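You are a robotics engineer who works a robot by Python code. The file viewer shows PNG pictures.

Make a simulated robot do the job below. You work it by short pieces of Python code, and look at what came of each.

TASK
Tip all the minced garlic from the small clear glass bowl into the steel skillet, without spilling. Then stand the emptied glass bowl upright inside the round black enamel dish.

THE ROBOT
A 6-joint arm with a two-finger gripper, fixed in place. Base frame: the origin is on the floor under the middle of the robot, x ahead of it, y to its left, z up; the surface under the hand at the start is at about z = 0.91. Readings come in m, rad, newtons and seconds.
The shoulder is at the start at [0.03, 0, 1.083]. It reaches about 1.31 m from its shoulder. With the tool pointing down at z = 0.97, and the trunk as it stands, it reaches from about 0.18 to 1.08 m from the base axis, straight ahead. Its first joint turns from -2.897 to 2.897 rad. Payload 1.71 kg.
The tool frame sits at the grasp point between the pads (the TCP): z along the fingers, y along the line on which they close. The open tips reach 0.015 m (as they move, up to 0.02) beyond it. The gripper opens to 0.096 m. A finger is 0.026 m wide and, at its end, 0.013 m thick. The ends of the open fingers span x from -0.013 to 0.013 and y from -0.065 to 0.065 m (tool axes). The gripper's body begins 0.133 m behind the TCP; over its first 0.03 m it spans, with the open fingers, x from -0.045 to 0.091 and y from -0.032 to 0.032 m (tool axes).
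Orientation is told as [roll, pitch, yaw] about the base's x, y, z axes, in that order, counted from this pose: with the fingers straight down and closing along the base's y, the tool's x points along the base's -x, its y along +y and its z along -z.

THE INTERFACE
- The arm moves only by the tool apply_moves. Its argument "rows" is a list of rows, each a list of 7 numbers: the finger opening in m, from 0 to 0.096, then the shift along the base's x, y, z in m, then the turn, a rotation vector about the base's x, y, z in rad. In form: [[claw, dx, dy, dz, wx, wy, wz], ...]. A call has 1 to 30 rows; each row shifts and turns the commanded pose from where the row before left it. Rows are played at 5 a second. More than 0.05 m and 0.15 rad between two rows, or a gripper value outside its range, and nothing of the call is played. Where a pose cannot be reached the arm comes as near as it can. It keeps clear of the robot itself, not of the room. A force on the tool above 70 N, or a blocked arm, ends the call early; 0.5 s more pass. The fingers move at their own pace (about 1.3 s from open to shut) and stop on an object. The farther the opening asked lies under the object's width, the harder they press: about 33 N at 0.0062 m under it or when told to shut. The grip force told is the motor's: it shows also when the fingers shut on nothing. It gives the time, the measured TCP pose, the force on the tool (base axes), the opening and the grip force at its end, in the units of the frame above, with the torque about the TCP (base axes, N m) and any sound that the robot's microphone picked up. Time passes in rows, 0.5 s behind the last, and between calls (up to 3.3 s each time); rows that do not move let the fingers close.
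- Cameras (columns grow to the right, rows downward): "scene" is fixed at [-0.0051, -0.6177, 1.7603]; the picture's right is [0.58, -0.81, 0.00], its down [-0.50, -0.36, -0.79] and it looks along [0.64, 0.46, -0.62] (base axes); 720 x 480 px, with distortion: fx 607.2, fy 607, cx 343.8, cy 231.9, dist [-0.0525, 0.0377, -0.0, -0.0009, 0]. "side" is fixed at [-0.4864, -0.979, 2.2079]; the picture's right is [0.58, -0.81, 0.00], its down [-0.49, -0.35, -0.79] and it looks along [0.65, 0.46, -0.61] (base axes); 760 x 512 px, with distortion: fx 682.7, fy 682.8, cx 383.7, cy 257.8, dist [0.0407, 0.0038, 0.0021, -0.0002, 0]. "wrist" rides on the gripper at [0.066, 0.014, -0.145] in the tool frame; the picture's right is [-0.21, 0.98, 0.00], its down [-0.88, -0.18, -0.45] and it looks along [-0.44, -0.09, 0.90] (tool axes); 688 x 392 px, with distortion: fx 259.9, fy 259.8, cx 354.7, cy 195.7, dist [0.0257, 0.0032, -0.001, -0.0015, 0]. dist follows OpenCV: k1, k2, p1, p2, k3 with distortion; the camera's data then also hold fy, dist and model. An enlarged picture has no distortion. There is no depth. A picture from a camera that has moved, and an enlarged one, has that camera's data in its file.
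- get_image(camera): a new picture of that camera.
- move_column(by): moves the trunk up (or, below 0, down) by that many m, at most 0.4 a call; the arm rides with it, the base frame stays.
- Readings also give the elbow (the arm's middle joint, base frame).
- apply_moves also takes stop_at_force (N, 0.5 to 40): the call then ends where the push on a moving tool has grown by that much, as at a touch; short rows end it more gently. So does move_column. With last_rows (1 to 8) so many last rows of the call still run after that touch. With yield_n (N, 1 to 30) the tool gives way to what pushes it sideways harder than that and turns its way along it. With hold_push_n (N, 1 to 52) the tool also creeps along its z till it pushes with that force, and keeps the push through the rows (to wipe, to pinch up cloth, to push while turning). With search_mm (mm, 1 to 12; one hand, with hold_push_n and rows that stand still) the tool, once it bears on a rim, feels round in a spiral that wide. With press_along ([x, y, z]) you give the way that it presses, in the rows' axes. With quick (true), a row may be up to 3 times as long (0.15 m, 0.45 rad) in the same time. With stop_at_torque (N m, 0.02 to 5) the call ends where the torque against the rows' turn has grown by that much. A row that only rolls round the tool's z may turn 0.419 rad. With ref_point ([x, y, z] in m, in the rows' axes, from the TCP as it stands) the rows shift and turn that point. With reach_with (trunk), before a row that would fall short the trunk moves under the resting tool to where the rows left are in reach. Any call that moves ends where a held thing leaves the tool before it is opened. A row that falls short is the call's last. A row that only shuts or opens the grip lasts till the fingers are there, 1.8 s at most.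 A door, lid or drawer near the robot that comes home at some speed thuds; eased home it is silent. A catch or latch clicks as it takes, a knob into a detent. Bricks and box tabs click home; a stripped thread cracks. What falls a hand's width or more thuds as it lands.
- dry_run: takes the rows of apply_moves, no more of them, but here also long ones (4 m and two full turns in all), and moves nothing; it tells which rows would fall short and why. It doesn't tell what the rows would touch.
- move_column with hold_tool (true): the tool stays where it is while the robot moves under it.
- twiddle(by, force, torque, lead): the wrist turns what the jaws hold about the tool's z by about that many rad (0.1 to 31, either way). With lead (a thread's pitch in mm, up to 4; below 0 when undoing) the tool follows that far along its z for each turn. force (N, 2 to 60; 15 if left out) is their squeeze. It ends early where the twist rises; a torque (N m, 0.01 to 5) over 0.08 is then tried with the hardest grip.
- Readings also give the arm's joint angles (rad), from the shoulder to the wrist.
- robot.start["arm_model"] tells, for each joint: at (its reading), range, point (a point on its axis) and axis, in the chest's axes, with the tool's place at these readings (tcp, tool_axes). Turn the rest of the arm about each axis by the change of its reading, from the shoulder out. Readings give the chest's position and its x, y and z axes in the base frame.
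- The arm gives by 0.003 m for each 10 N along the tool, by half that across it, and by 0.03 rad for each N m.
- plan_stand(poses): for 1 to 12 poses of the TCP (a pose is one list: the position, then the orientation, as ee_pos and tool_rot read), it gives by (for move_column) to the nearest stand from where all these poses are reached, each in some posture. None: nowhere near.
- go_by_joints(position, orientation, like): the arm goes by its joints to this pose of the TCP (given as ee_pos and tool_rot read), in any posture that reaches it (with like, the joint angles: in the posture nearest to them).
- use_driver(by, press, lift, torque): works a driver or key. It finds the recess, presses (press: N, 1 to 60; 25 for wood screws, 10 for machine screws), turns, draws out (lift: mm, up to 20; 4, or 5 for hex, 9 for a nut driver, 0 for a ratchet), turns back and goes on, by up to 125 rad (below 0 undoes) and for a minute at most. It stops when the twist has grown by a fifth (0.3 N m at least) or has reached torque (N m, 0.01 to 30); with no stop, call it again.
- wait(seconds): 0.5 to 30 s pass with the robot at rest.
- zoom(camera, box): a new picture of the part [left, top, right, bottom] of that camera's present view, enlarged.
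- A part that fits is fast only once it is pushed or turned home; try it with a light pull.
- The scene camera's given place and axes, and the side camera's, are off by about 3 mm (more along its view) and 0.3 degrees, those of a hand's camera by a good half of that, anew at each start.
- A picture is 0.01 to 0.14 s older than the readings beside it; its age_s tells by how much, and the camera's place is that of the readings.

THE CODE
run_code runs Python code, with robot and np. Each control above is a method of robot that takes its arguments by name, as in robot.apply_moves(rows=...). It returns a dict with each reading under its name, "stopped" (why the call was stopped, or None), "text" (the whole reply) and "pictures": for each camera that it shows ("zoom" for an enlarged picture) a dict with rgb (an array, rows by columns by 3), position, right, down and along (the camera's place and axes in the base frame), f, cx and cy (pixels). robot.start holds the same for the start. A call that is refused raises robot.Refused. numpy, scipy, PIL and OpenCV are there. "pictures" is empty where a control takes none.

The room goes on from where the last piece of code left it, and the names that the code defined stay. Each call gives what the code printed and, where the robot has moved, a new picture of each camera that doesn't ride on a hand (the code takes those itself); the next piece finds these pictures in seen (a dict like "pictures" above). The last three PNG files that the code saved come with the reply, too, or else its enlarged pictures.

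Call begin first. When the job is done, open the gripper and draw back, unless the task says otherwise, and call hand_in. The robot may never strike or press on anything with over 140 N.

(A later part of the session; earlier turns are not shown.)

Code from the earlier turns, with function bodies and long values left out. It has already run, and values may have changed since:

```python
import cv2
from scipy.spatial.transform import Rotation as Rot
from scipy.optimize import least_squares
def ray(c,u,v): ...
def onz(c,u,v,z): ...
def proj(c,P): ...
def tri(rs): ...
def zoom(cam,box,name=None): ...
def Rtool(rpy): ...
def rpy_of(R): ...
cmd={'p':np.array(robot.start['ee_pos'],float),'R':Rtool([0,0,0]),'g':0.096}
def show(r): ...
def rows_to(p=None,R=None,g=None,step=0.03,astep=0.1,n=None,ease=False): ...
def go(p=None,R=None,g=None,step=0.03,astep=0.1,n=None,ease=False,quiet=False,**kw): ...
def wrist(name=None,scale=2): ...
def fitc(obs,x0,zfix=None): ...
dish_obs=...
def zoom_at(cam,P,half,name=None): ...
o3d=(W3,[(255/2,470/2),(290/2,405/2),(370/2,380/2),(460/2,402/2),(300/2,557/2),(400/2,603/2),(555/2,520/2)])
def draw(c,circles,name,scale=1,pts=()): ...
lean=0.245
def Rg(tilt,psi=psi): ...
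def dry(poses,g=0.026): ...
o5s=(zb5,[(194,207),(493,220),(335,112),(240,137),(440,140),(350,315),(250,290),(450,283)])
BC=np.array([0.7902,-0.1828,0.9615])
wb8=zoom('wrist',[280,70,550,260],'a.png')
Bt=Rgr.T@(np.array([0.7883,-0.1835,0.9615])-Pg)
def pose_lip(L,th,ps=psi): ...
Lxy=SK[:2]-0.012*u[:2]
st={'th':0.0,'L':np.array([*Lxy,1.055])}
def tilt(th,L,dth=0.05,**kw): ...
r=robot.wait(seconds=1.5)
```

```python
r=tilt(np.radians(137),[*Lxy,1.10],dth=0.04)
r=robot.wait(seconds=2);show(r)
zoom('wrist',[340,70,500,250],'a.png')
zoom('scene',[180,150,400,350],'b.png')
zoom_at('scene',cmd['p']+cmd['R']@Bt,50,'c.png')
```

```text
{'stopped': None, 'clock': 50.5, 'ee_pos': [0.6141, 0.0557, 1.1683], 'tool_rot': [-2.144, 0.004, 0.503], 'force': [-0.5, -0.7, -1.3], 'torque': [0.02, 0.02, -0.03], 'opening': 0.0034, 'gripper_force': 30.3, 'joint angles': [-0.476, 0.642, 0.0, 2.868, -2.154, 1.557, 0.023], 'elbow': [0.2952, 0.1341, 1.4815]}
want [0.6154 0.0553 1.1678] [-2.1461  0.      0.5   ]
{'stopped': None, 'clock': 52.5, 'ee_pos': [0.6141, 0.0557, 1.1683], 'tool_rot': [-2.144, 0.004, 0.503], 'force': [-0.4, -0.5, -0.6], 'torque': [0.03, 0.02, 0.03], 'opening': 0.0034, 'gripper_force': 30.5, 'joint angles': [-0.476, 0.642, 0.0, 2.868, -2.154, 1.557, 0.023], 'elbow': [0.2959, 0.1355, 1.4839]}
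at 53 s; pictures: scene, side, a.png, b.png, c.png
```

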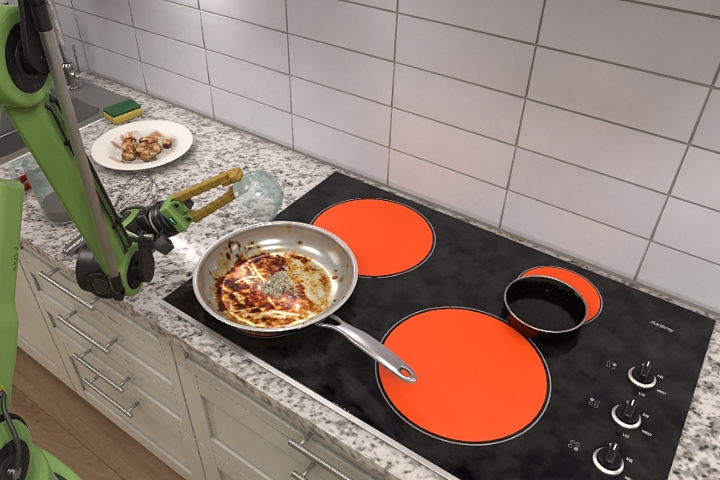

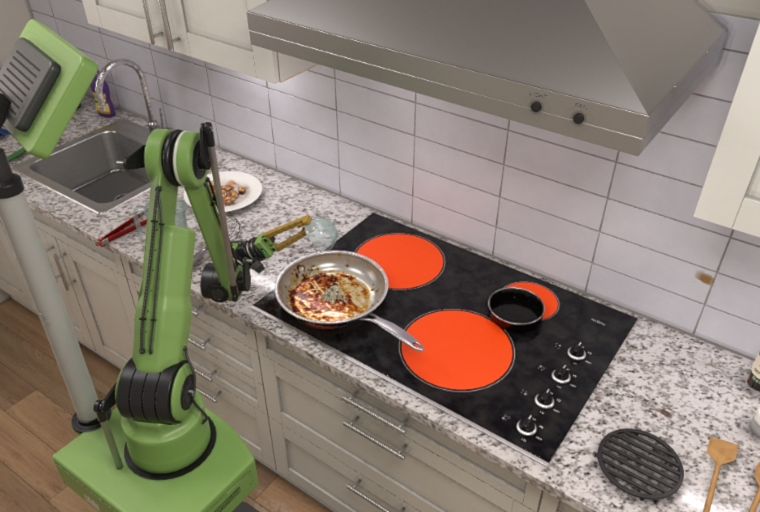

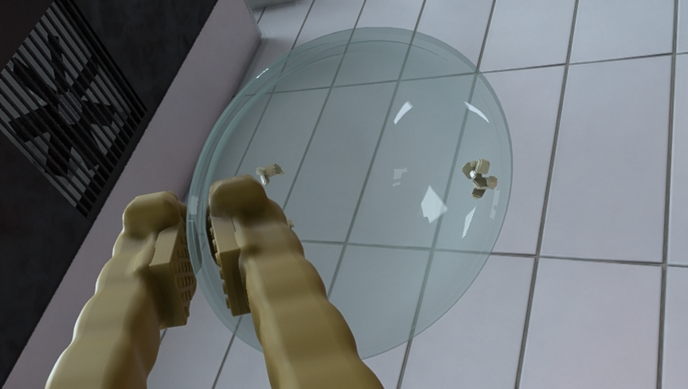

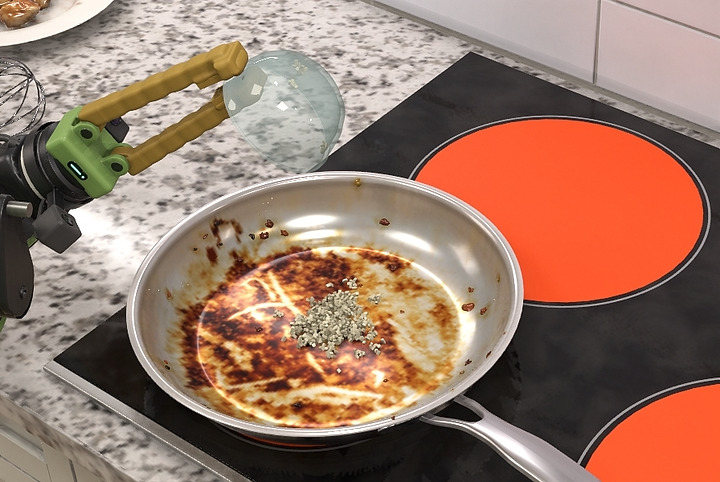

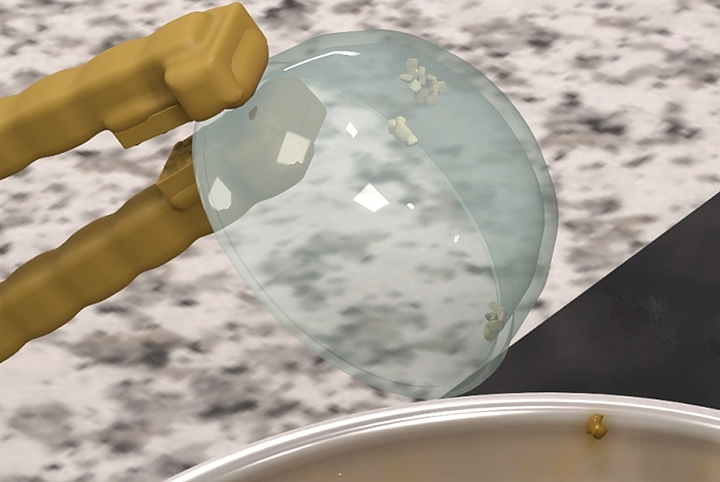

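```python
def shake(a,n,quick=False):
    rows=[]
    for i in range(n): rows+=[[0,0,0,a,0,0,0],[0,0,0,-a,0,0,0]]
    rows+=[[0,0,0,0,0,0,0]]*3
    r=robot.apply_moves(rows=rows,**({'quick':True} if quick else {}));show(r);return r
def look():
    zoom('wrist',[340,70,500,250],'a.png')
    zoom('scene',[180,150,400,350],'b.png')
    zoom_at('scene',cmd['p']+cmd['R']@Bt,50,'c.png')
r=shake(0.045,5)
look()
```

```text
{'stopped': None, 'clock': 55.6, 'ee_pos': [0.6157, 0.0544, 1.168], 'tool_rot': [-2.144, 0.004, 0.503], 'force': [0.7, -0.5, -1.3], 'torque': [0.03, 0.06, -0.01], 'opening': 0.0034, 'gripper_force': 30.6, 'joint angles': [-0.475, 0.642, 0.0, 2.864, -2.154, 1.555, 0.024], 'elbow': [0.2958, 0.1386, 1.4824]}
at 56 s; pictures: scene, side, a.png, b.png, c.png
```

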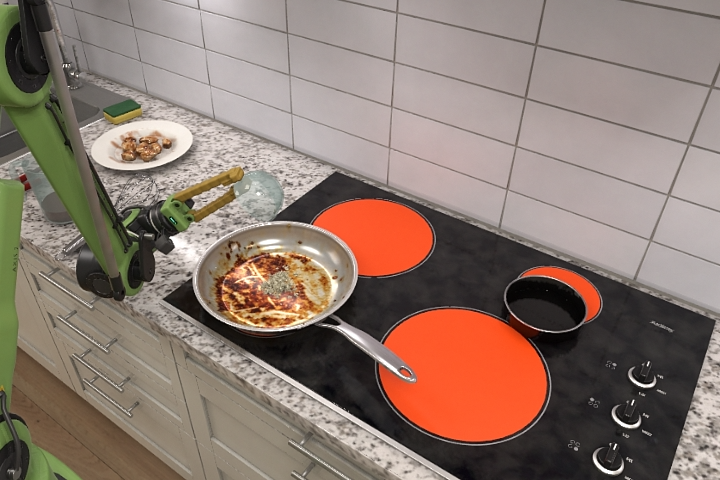

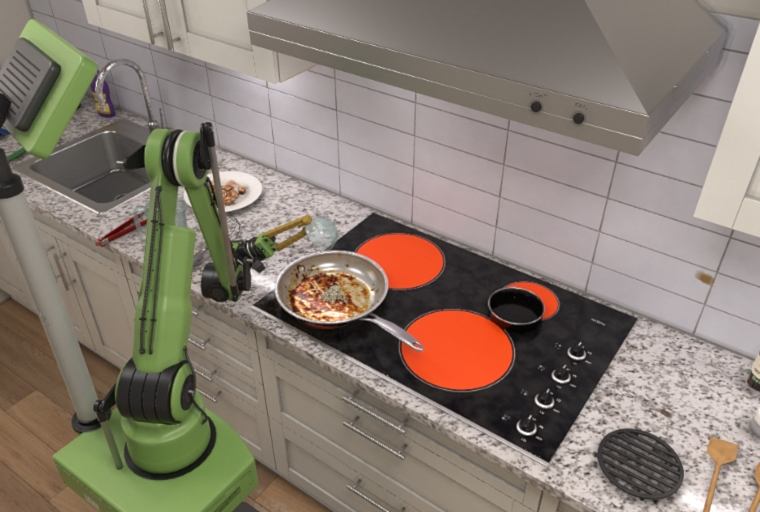

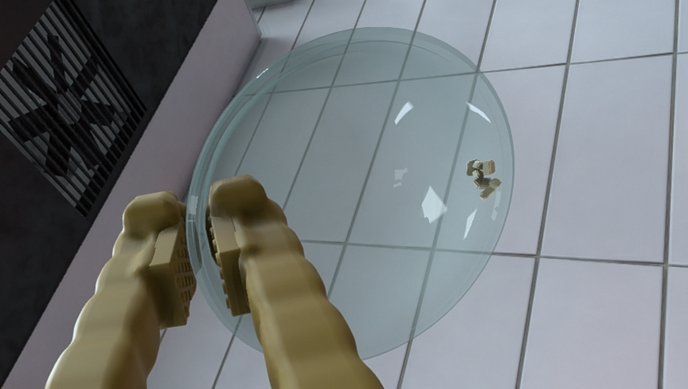

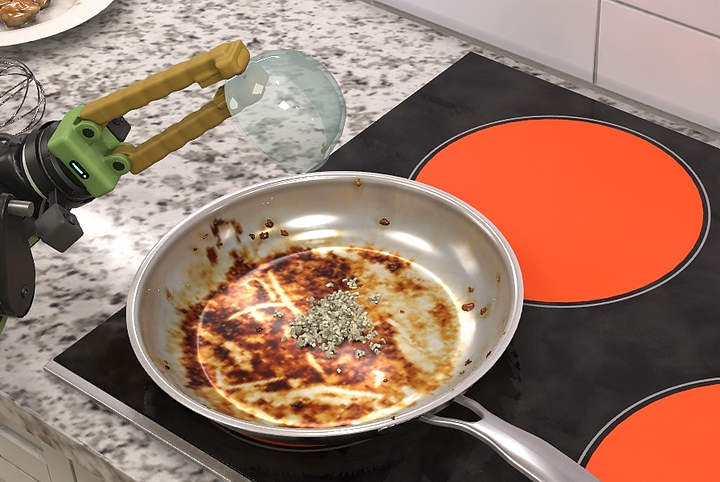

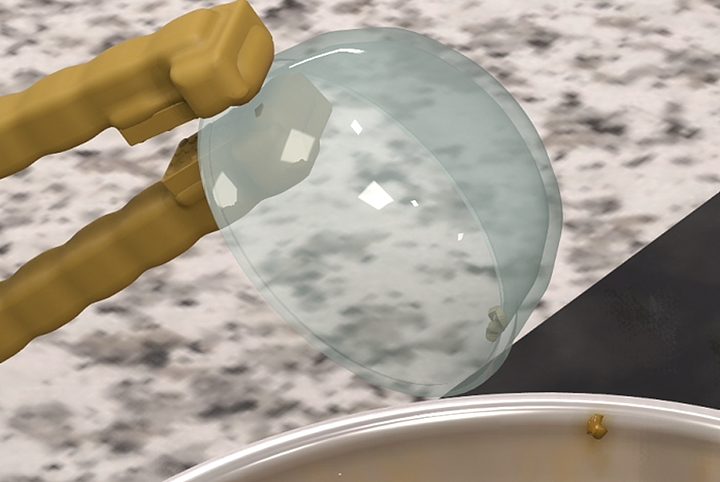

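```python
r=shake(0.07,6,quick=True)
look()
```

```text
{'stopped': None, 'clock': 59.7, 'ee_pos': [0.6165, 0.0547, 1.1691], 'tool_rot': [-2.144, 0.004, 0.503], 'force': [0.0, -0.2, -1.2], 'torque': [0.04, 0.03, -0.01], 'opening': 0.0043, 'gripper_force': 30.1, 'joint angles': [-0.475, 0.639, 0.0, 2.859, -2.152, 1.555, 0.024], 'elbow': [0.2975, 0.1348, 1.4842]}
at 60 s; pictures: scene, side, a.png, b.png, c.png
```

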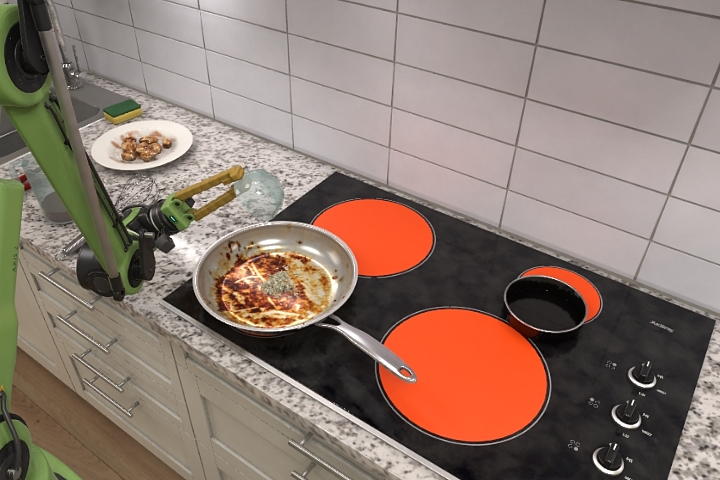

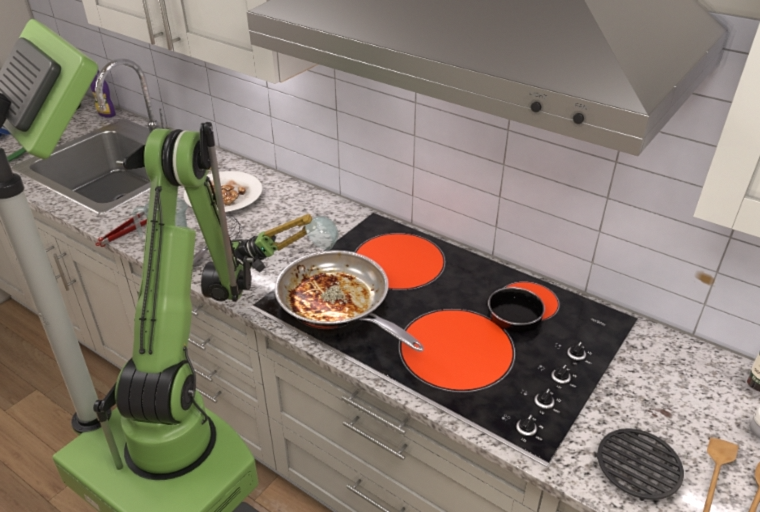

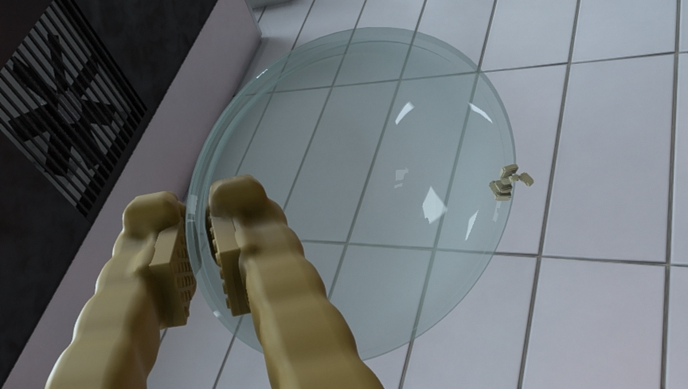

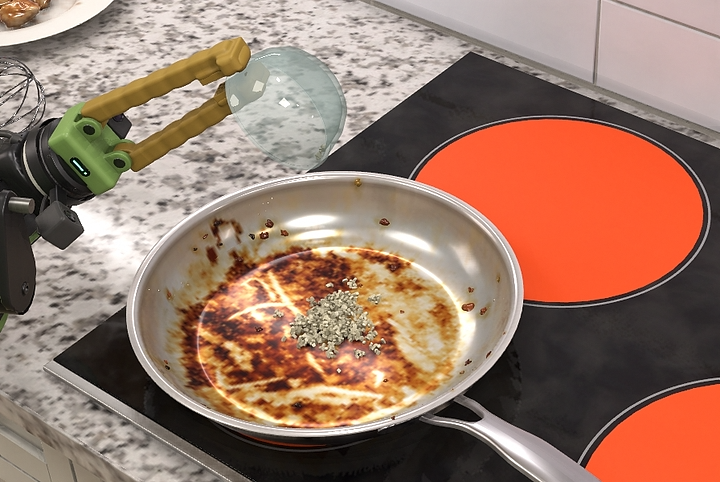

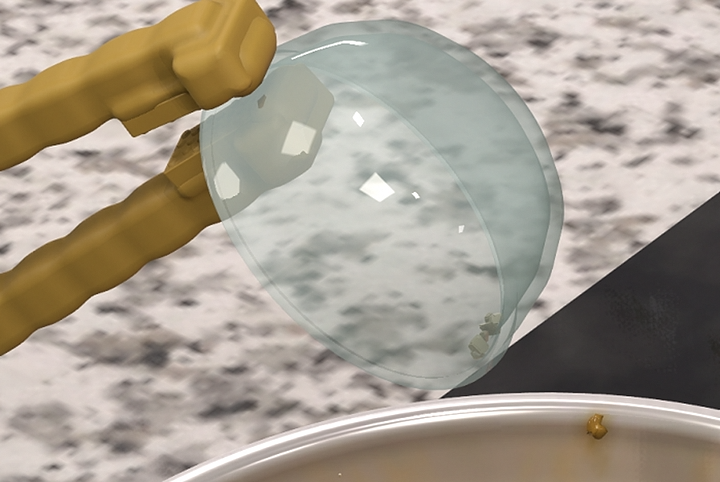

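```python
r=shake(0.07,6,quick=True)
look()
```

```text
{'stopped': None, 'clock': 63.9, 'ee_pos': [0.6161, 0.0547, 1.1694], 'tool_rot': [-2.144, 0.004, 0.503], 'force': [0.2, -0.2, -0.7], 'torque': [0.04, 0.06, 0.01], 'opening': 0.0043, 'gripper_force': 29.8, 'joint angles': [-0.473, 0.641, 0.0, 2.861, -2.152, 1.553, 0.024], 'elbow': [0.2946, 0.1351, 1.4831]}
at 64 s; pictures: scene, side, a.png, b.png, c.png
```

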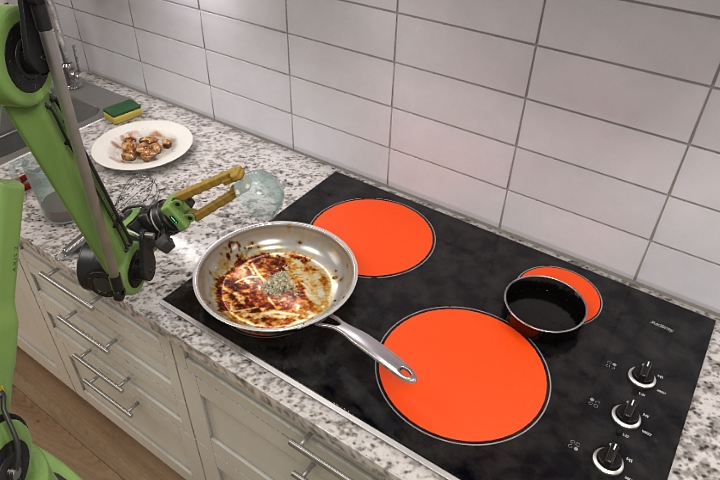

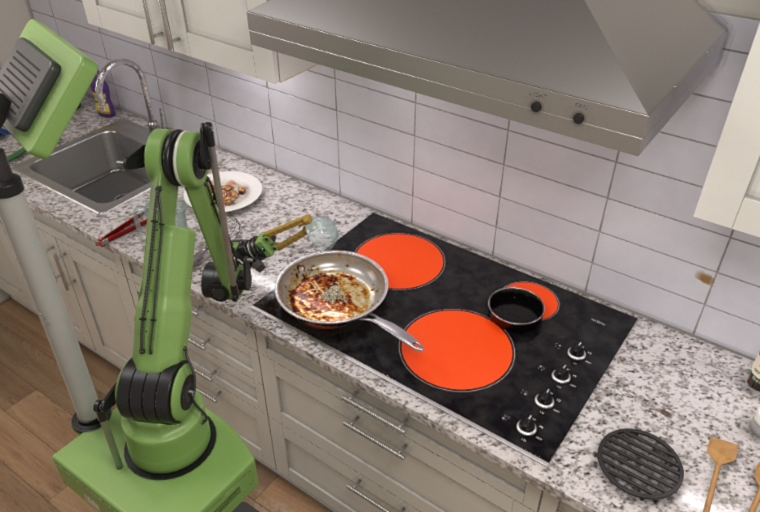

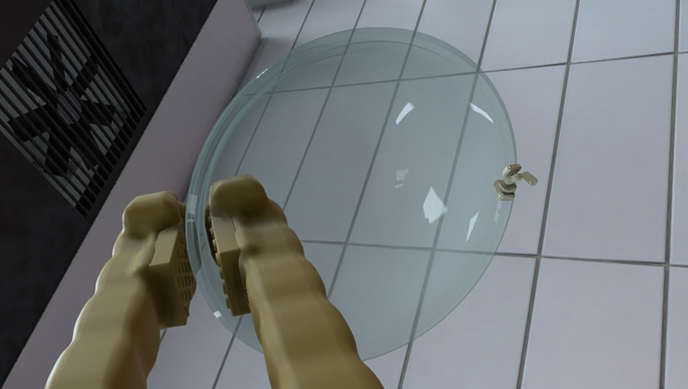

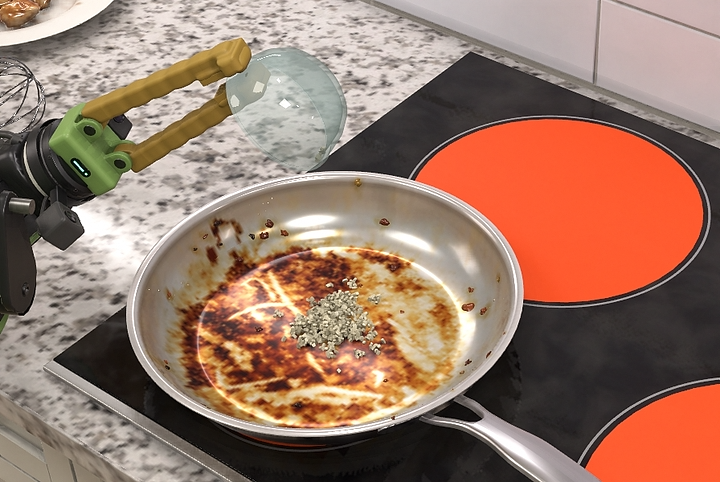

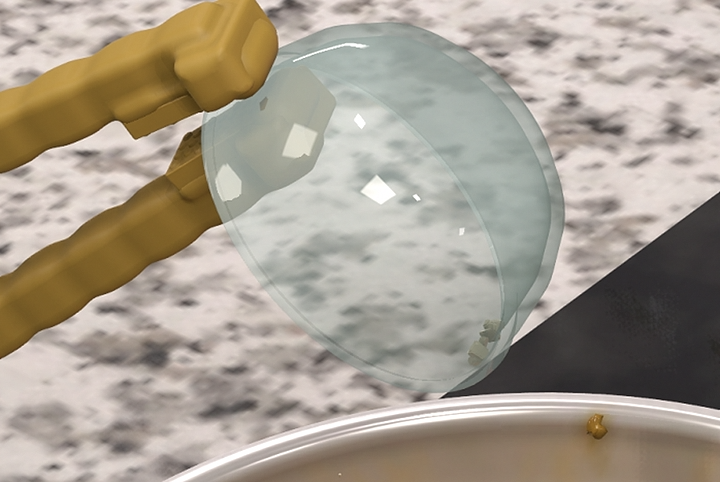

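```python
r=tilt(np.radians(152),[*Lxy,1.18],dth=0.04)
r=robot.wait(seconds=1)
zoom('wrist',[340,70,500,250],'d.png')
r=shake(0.08,6,quick=True)
look()
```

```text
{'stopped': None, 'clock': 65.7, 'ee_pos': [0.6078, 0.0678, 1.2283], 'tool_rot': [-2.411, -0.001, 0.501], 'force': [-0.1, 0.3, -1.5], 'torque': [0.04, 0.06, -0.02], 'opening': 0.0043, 'gripper_force': 30.3, 'joint angles': [-0.422, 0.618, 0.0, 2.84, -2.421, 1.529, 0.068], 'elbow': [0.2924, 0.1158, 1.4887]}
want [0.6081 0.0688 1.2286] [-2.4079  0.      0.5   ]
{'stopped': None, 'clock': 71.3, 'ee_pos': [0.6078, 0.0651, 1.2283], 'tool_rot': [-2.411, -0.001, 0.501], 'force': [-0.4, -0.2, -1.1], 'torque': [0.02, 0.03, 0.0], 'opening': 0.0043, 'gripper_force': 30.0, 'joint angles': [-0.417, 0.618, 0.0, 2.843, -2.421, 1.525, 0.072], 'elbow': [0.2929, 0.1181, 1.4901]}
at 71 s; pictures: scene, side, a.png, b.png, c.png
```

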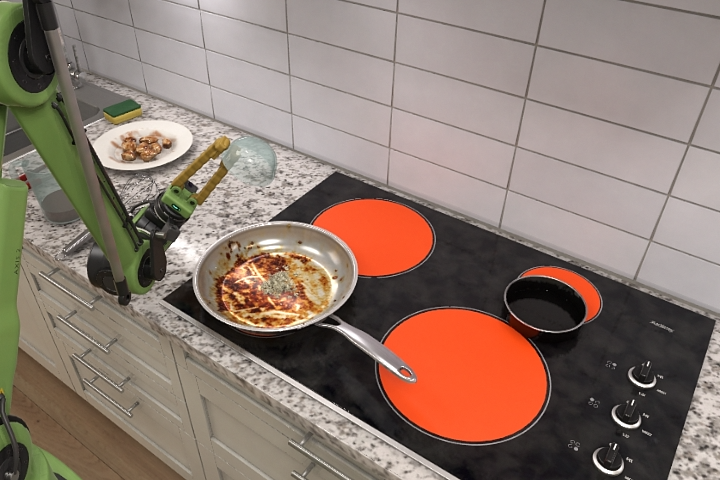

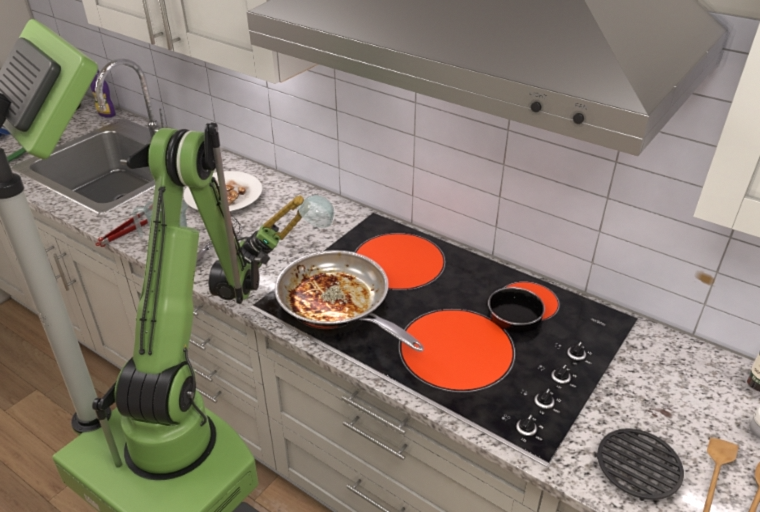

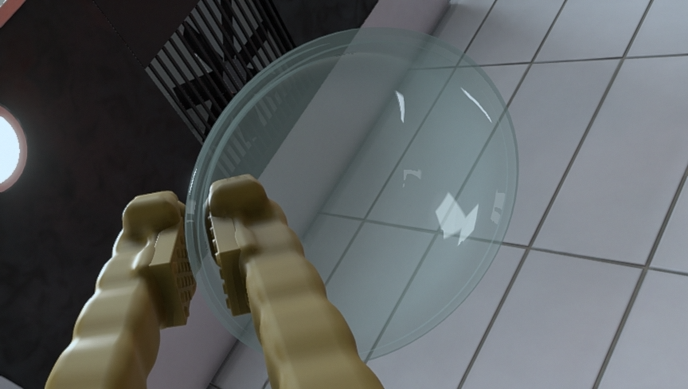

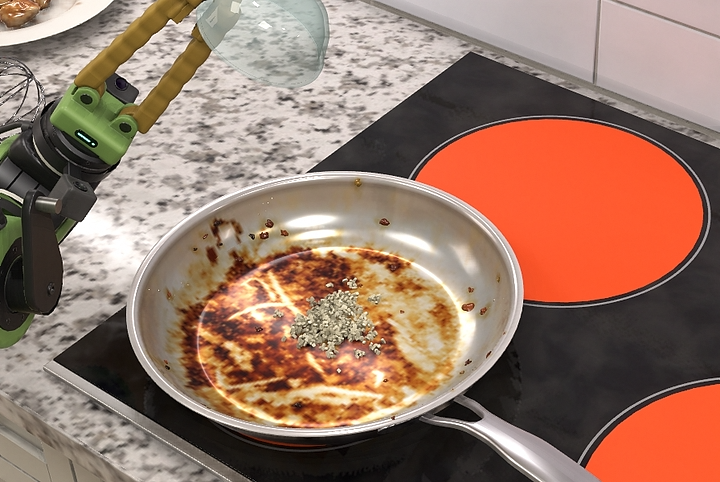

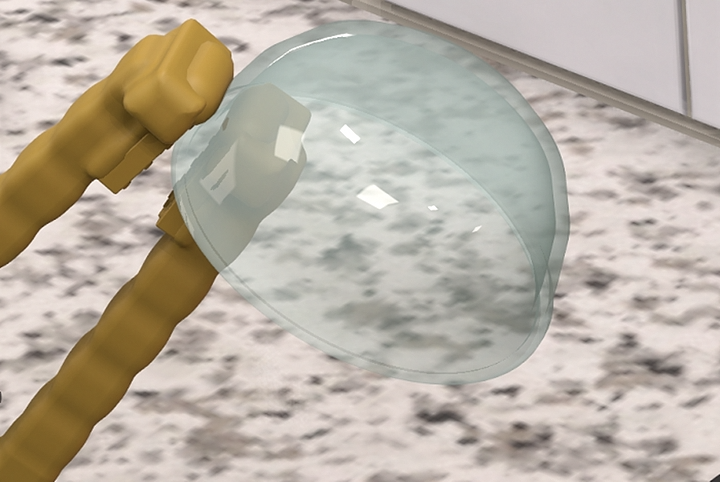

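```python
r=tilt(np.radians(120),[*Lxy,1.09],dth=0.06)
r=tilt(np.radians(60),[*Lxy,1.07],dth=0.08)
r=tilt(0.0,[*Lxy,1.08],dth=0.08)
W6=wrist('a.png')
zoom('scene',[170,170,450,380],'b.png')
```

```text
{'stopped': None, 'clock': 73.8, 'ee_pos': [0.625, 0.0358, 1.175], 'tool_rot': [-1.85, -0.001, 0.499], 'force': [-0.2, 0.7, -0.9], 'torque': [0.03, 0.05, 0.02], 'opening': 0.0043, 'gripper_force': 30.8, 'joint angles': [-0.492, 0.464, 0.0, 2.691, -1.855, 1.569, 0.014], 'elbow': [0.2267, 0.1067, 1.5289]}
want [0.6263 0.0354 1.1739] [-1.8494  0.      0.5   ]
{'stopped': None, 'clock': 77.0, 'ee_pos': [0.6702, -0.0475, 1.1501], 'tool_rot': [-0.801, 0.0, 0.501], 'force': [0.3, 0.7, -0.9], 'torque': [0.0, 0.02, 0.02], 'opening': 0.0043, 'gripper_force': 29.8, 'joint angles': [-0.204, 0.108, 0.0, 2.131, -0.784, 1.351, -0.197], 'elbow': [0.084, 0.0098, 1.5789]}
want [ 0.6713 -0.0471  1.1489] [-0.8022  0.      0.5   ]
{'stopped': None, 'clock': 80.3, 'ee_pos': [0.6903, -0.086, 1.0746], 'tool_rot': [0.245, 0.003, 0.5], 'force': [-0.3, -0.7, 0.1], 'torque': [-0.04, -0.01, 0.0], 'opening': 0.0043, 'gripper_force': 30.1, 'joint angles': [0.204, 0.365, 0.0, 2.065, 0.19, 1.716, -0.689], 'elbow': [0.2061, -0.037, 1.5484]}
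want [ 0.6918 -0.0845  1.075 ] [0.245 0.    0.5  ]
at 80 s; pictures: scene, side, a.png, b.png
```

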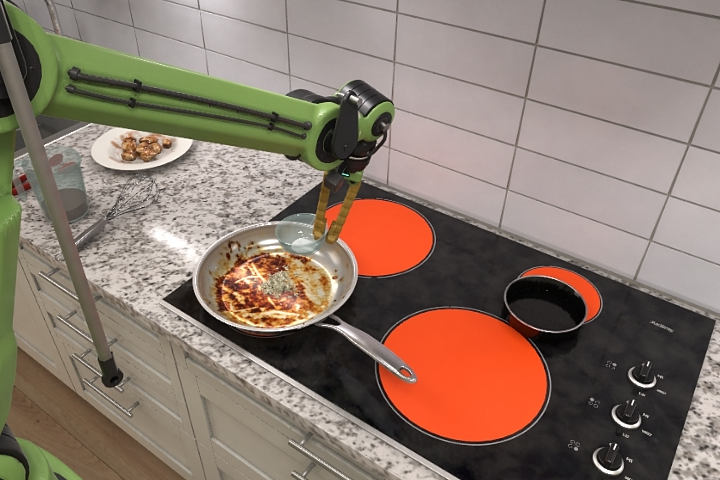

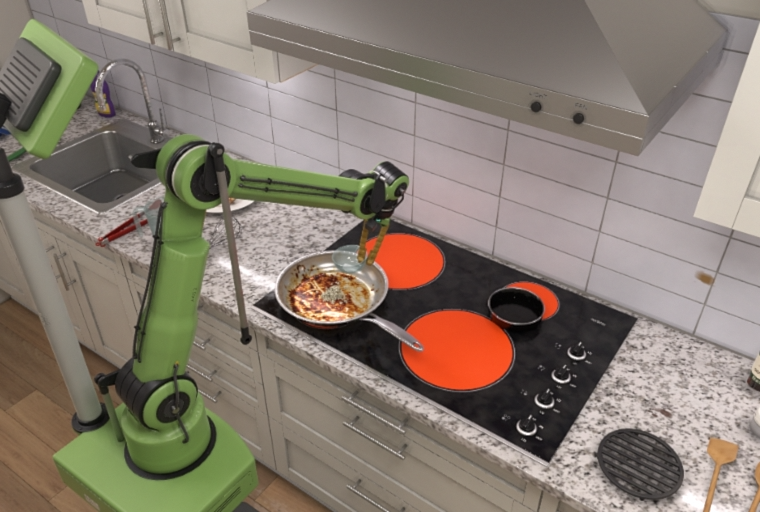

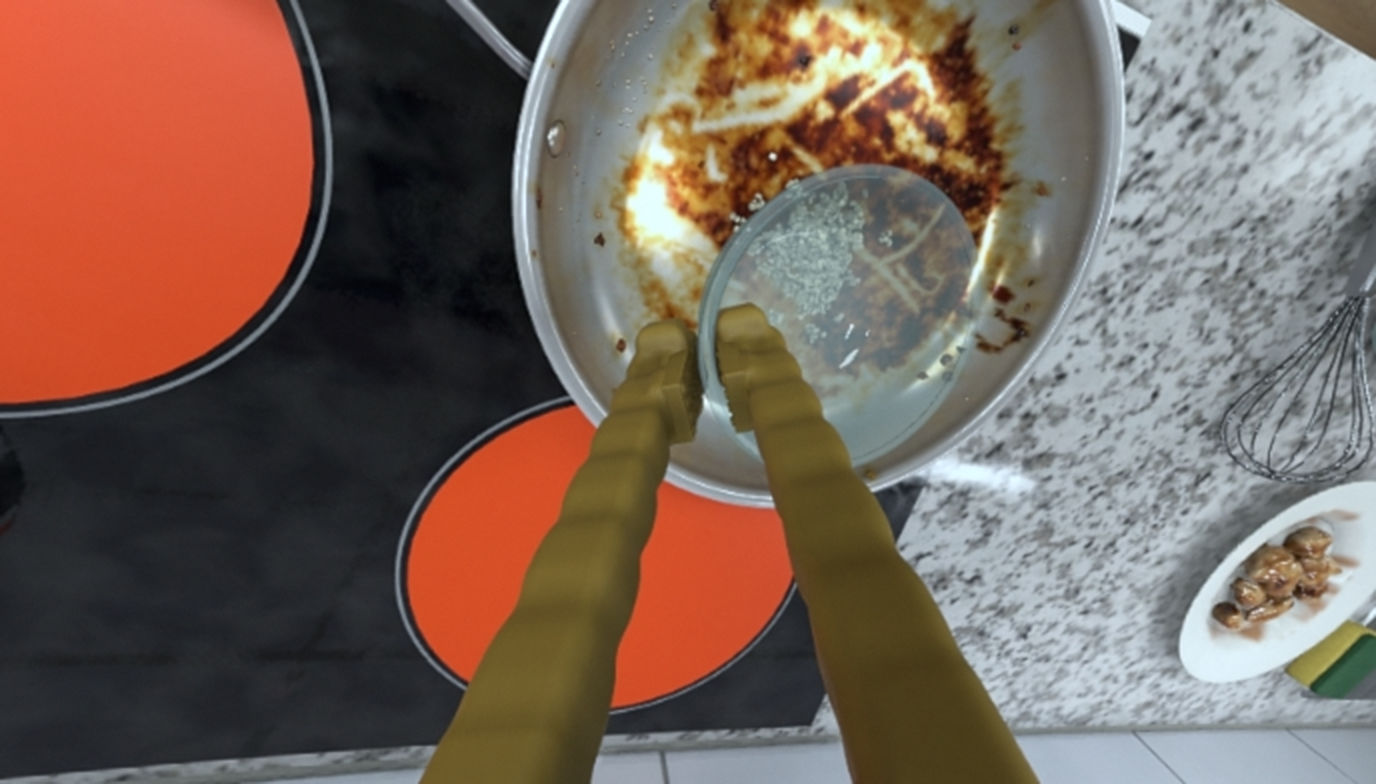

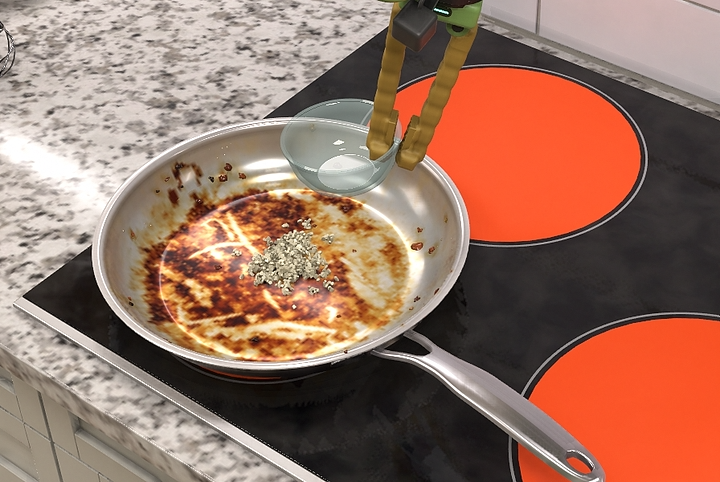

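```python
ps2=-0.45
R2=Rg(0,ps2)
r=go([0.80,-0.36,1.07],R2,step=0.03,ease=True)
W7=wrist('a.png')
wb10=zoom('wrist',[280,70,550,260],'b.png')
zb10=zoom_at('scene',cmd['p']+cmd['R']@Bt,60,'c.png')
```

```text
{'stopped': None, 'clock': 83.8, 'ee_pos': [0.7989, -0.3595, 1.0697], 'tool_rot': [0.24, 0.002, -0.452], 'force': [0.4, 1.0, -1.0], 'torque': [-0.02, 0.06, -0.01], 'opening': 0.0043, 'gripper_force': 30.4, 'joint angles': [0.52, 0.642, 0.0, 1.913, 0.248, 1.578, -0.07], 'elbow': [0.2879, -0.1454, 1.4849]}
at 84 s; pictures: scene, side, a.png, b.png, c.png
```

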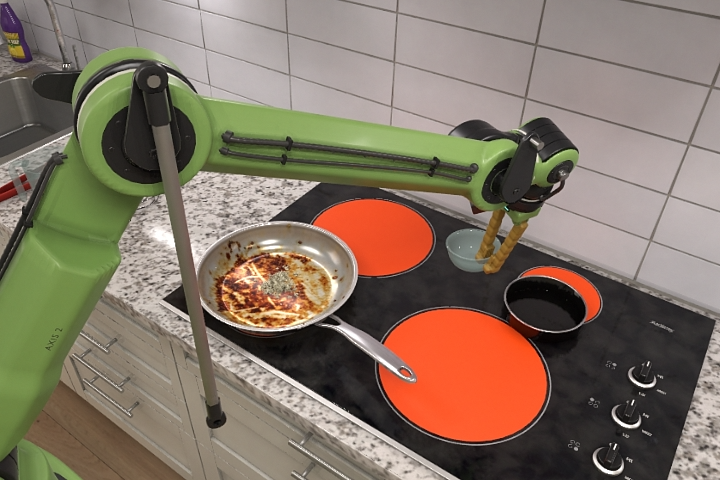

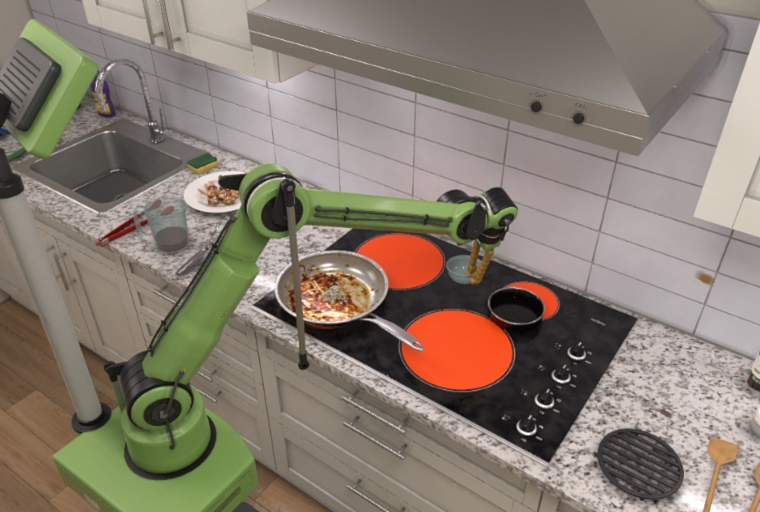

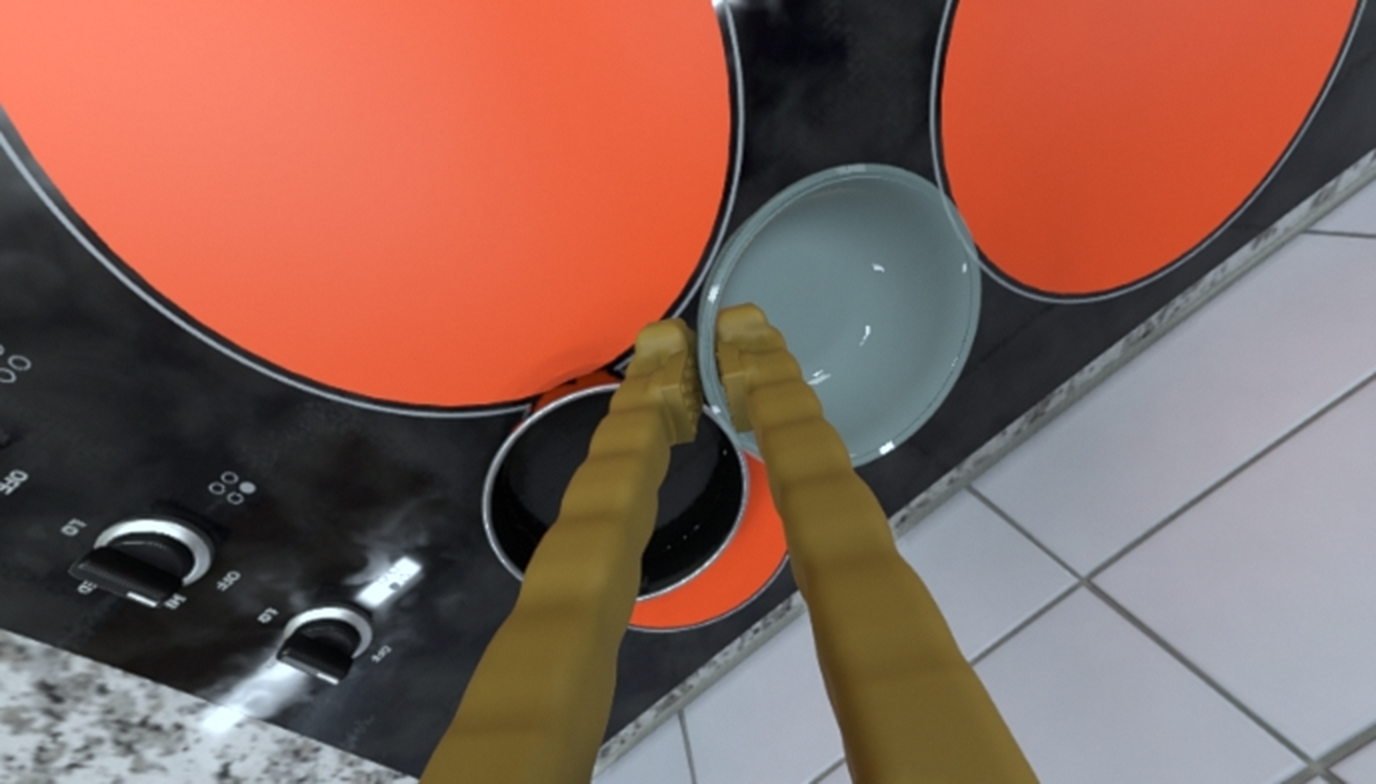

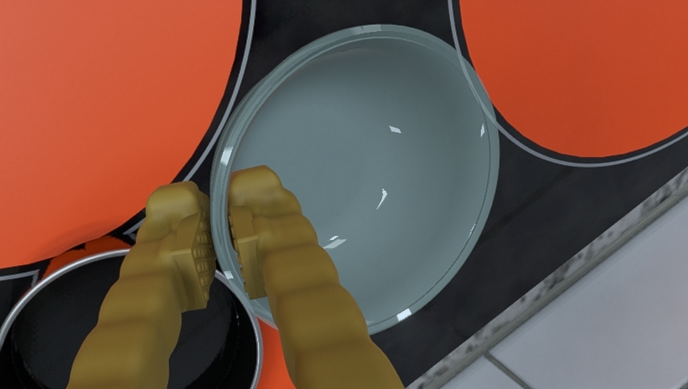

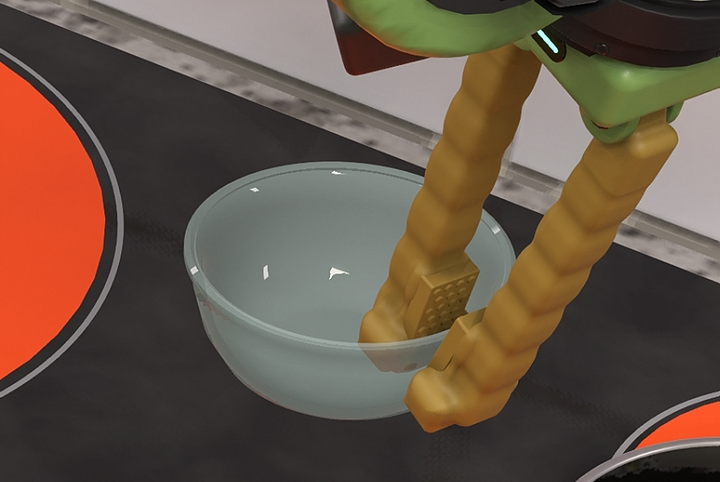

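```python
def fit3(obs,c0,rad=0.049):
    def res(x):
        n=np.array([x[3],x[4],1.]);n/=np.linalg.norm(n);out=[]
        for c,pts in obs:
            for a,b in pts:
                o,d=ray(c,a,b);P=o+d*((x[:3]-o)@n)/(d@n);out.append(np.linalg.norm(P-x[:3])-rad)
        return out
    s=least_squares(res,[*c0,0,0]);return s.x,np.abs(s.fun).max()
def edge_pts(c,guess,w=7):
    # refine guessed outline points along the outward direction by largest colour gradient
    im=cv2.GaussianBlur(c['rgb'].astype(np.float32),(0,0),0.8);g=np.array(guess,float);m=g.mean(0);out=[]
    for p in g:
        d=(p-m)/np.linalg.norm(p-m);ts=np.arange(-w,w,0.25)
        v=np.array([cv2.getRectSubPix(im,(1,1),tuple(map(float,p+t*d)))[0,0] for t in ts])
        k=np.argmax(np.linalg.norm(v[4:]-v[:-4],axis=1));out.append(p+ts[k+2]*d)
    return out
g10=edge_pts(wb10,[(380,24),(320,36),(270,70),(235,110),(213,160),(430,35),(470,68),(500,150),(488,215),(450,280),(405,320),(215,250)],4)
g8=edge_pts(wb8,np.array([(585,38),(490,56),(410,105),(350,175),(320,245),(660,55),(725,105),(771,225),(750,335),(690,430),(610,488),(315,370)])/1.5,4)
print(np.round(g10,1).tolist(),np.round(g8,1).tolist())
c_now=cmd['p']+cmd['R']@Bt
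f8=fit3([(wb8,g8)],BC);f10=fit3([(wb10,g10)],c_now)
print('at grasp',f8,'now',f10,c_now)
gs=[(184,243),(330,161),(230,181),(410,174),(515,255),(340,350),(250,327),(200,285),(400,349)]
print('scene',fit3([(zb10,gs)],c_now),fit3([(zb10,gs),(wb10,g10)],c_now), 'scene at rest',fit3([o5s],BC))
o7=(W7,[(482/2,505/2),(500/2,450/2),(560/2,398/2),(610/2,384/2),(749/2,485/2),(725/2,550/2),(660/2,595/2),(505/2,565/2),(730/2,430/2)])
print(fitc([o7,dish_obs[1],o3d],[0.87,-0.45,0.96,0.07]),fitc([o7,dish_obs[0]],[0.87,-0.45,0.96,0.07]),fitc([o7,o3d]+dish_obs,[0.87,-0.45,0.96,0.07]))
```

```text
[[380.1, 23.5], [320.6, 37.4], [271.0, 70.8], [231.9, 109.2], [212.5, 160.1], [430.8, 33.7], [471.6, 66.8], [499.5, 150.0], [487.8, 214.9], [450.0, 280.0], [404.4, 317.6], [214.6, 250.3]] [[390.0, 25.6], [326.8, 37.6], [273.3, 70.0], [233.3, 116.7], [213.3, 163.3], [440.4, 36.0], [484.4, 69.3], [513.5, 150.0], [500.4, 223.6], [459.9, 286.5], [406.9, 326.6], [210.4, 246.4]]
at grasp (array([ 0.7883, -0.1843,  0.9612,  0.    , -0.0335]), np.float64(0.00018733793433469564)) now (array([ 0.8179, -0.3165,  1.073 , -0.0046,  0.0417]), np.float64(0.0009940158563636475)) [ 0.8187 -0.319   1.0752]
scene (array([ 0.8134, -0.3173,  1.0743,  0.0329,  0.0637]), np.float64(0.0008344928434374649)) (array([ 0.8185, -0.3155,  1.0708,  0.0078,  0.0575]), np.float64(0.00286275959991443)) scene at rest (array([ 0.7871, -0.1808,  0.9609, -0.0341,  0.015 ]), np.float64(0.0007043085566975152))
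(array([ 0.883 , -0.4544,  0.9529,  0.0776]), np.float64(0.0025738444735891736)) (array([ 0.8829, -0.4535,  0.9508,  0.0775]), np.float64(0.0037515107716094703)) (array([ 0.8819, -0.454 ,  0.9529,  0.0773]), np.float64(0.004739745202748724))
at 84 s; pictures: none, as the robot has not moved
```

```python
Rn=Rtool(r['tool_rot']);Pn=np.array(r['ee_pos'])
Bt2=Rn.T@(f10[0][:3]-Pn)
DC=np.array([0.883,-0.4545,0.953])
u2=np.array([-np.sin(ps2),np.cos(ps2),0])
R3=Rtool([lean+0.06,0,ps2])
def tcp_for(zrim): return np.array([*(DC+0.010*u2)[:2],zrim])-R3@Bt2
dry([(tcp_for(1.07),R3),(tcp_for(1.02),R3),(tcp_for(0.955),R3)],g=0)
r=go(tcp_for(1.06),R3,step=0.02,ease=True)
r=go(tcp_for(1.015),R3,step=0.012,ease=True)
wb11=zoom('wrist',[230,50,560,290],'a.png')
draw(wb11,[[*DC,0.0775],[*(cmd['p']+R3@Bt2),0.049]],'a.png',1.5)
zoom('scene',[470,230,620,350],'b.png')
```

```text
every row is in reach
{'stopped': None, 'clock': 87.0, 'ee_pos': [0.8667, -0.4896, 1.0552], 'tool_rot': [0.296, -0.002, -0.453], 'force': [0.1, 0.2, -1.1], 'torque': [-0.08, 0.01, 0.01], 'opening': 0.0043, 'gripper_force': 30.5, 'joint angles': [0.616, 0.941, 0.0, 1.719, 0.302, 1.604, -0.161], 'elbow': [0.3598, -0.2332, 1.377]}
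{'stopped': None, 'clock': 88.7, 'ee_pos': [0.8672, -0.4876, 1.0111], 'tool_rot': [0.3, 0.007, -0.455], 'force': [0.5, -0.7, -1.1], 'torque': [-0.04, 0.01, 0.0], 'opening': 0.0043, 'gripper_force': 30.4, 'joint angles': [0.616, 0.972, 0.0, 1.789, 0.304, 1.613, -0.157], 'elbow': [0.3681, -0.2375, 1.366]}
at 89 s; pictures: scene, side, a.png, b.png
```

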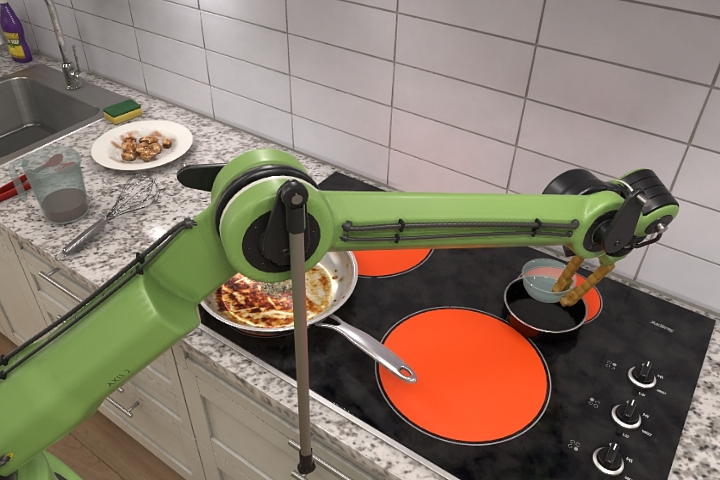

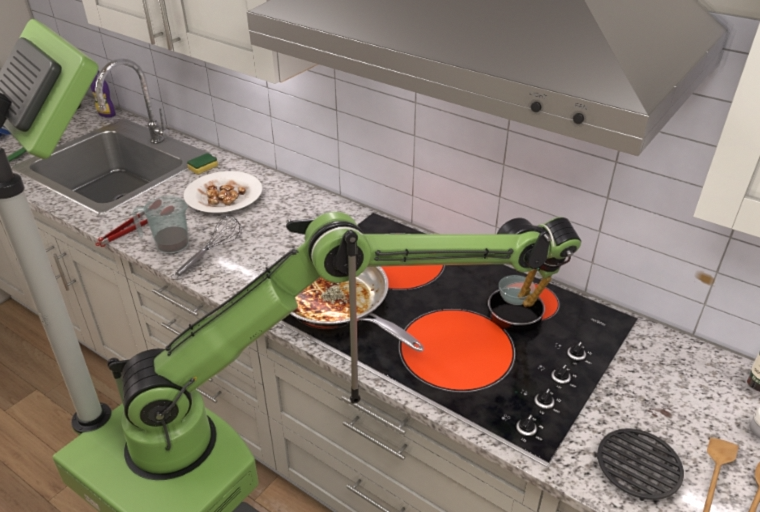

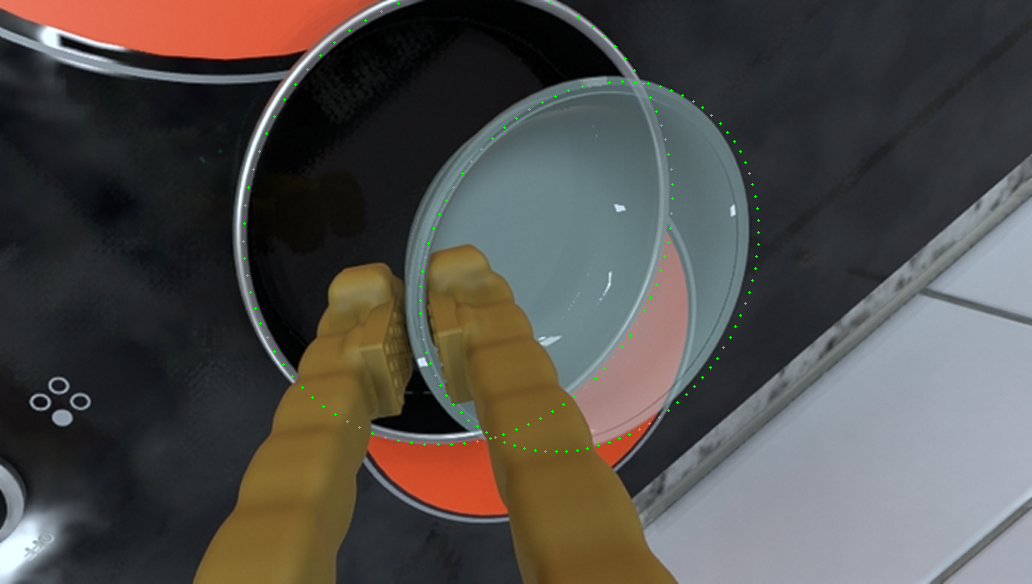

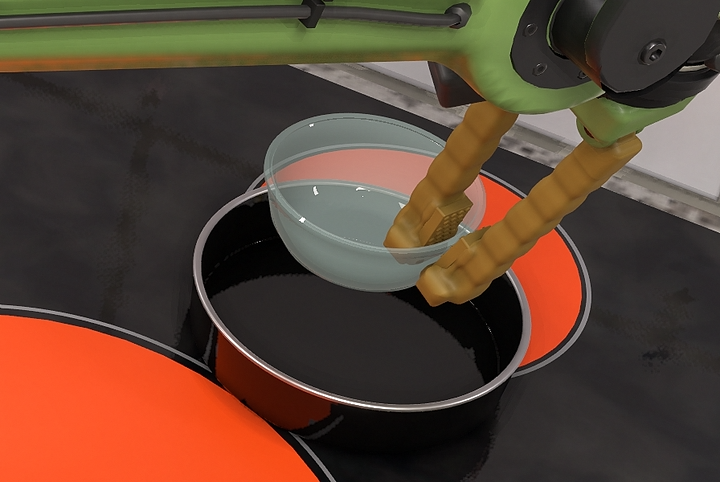

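```python
DC=np.array([0.882,-0.456,0.953])
r=go(tcp_for(0.976),R3,step=0.006,stop_at_force=4)
if not r['stopped']:
    r=go(tcp_for(0.957),R3,step=0.0012,stop_at_force=2.5)
print(np.array(r['ee_pos'])+Rtool(r['tool_rot'])@Bt2)
r=robot.wait(seconds=0.6);show(r)
wb12=zoom('wrist',[230,50,560,290],'a.png')
zoom('scene',[470,230,620,350],'b.png')
```

```text
{'stopped': None, 'clock': 90.7, 'ee_pos': [0.8668, -0.4901, 0.9714], 'tool_rot': [0.3, 0.007, -0.455], 'force': [0.7, 0.3, -1.5], 'torque': [-0.03, 0.03, -0.01], 'opening': 0.0043, 'gripper_force': 30.2, 'joint angles': [0.616, 1.002, 0.0, 1.848, 0.304, 1.613, -0.157], 'elbow': [0.3721, -0.2432, 1.352]}
{'stopped': "stopped in row 11: the force on the tool changed by as much as was asked; the commanded pose now lies on the row's line, as far along as the tool got", 'clock': 93.4, 'ee_pos': [0.8655, -0.4886, 0.9592], 'tool_rot': [0.3, 0.007, -0.455], 'force': [-0.7, -0.4, 0.8], 'torque': [0.0, 0.0, 0.02], 'opening': 0.0038, 'gripper_force': 30.1, 'joint angles': [0.618, 1.009, 0.0, 1.869, 0.305, 1.613, -0.157], 'elbow': [0.3727, -0.2437, 1.347]}
[ 0.8846 -0.4459  0.9653]
{'stopped': None, 'clock': 94.0, 'ee_pos': [0.8655, -0.4886, 0.9592], 'tool_rot': [0.3, 0.007, -0.455], 'force': [0.2, -0.2, 1.7], 'torque': [0.01, 0.03, -0.01], 'opening': 0.0038, 'gripper_force': 30.6, 'joint angles': [0.618, 1.009, 0.0, 1.869, 0.305, 1.613, -0.157], 'elbow': [0.3764, -0.2423, 1.3501]}
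at 94 s; pictures: scene, side, a.png, b.png
```

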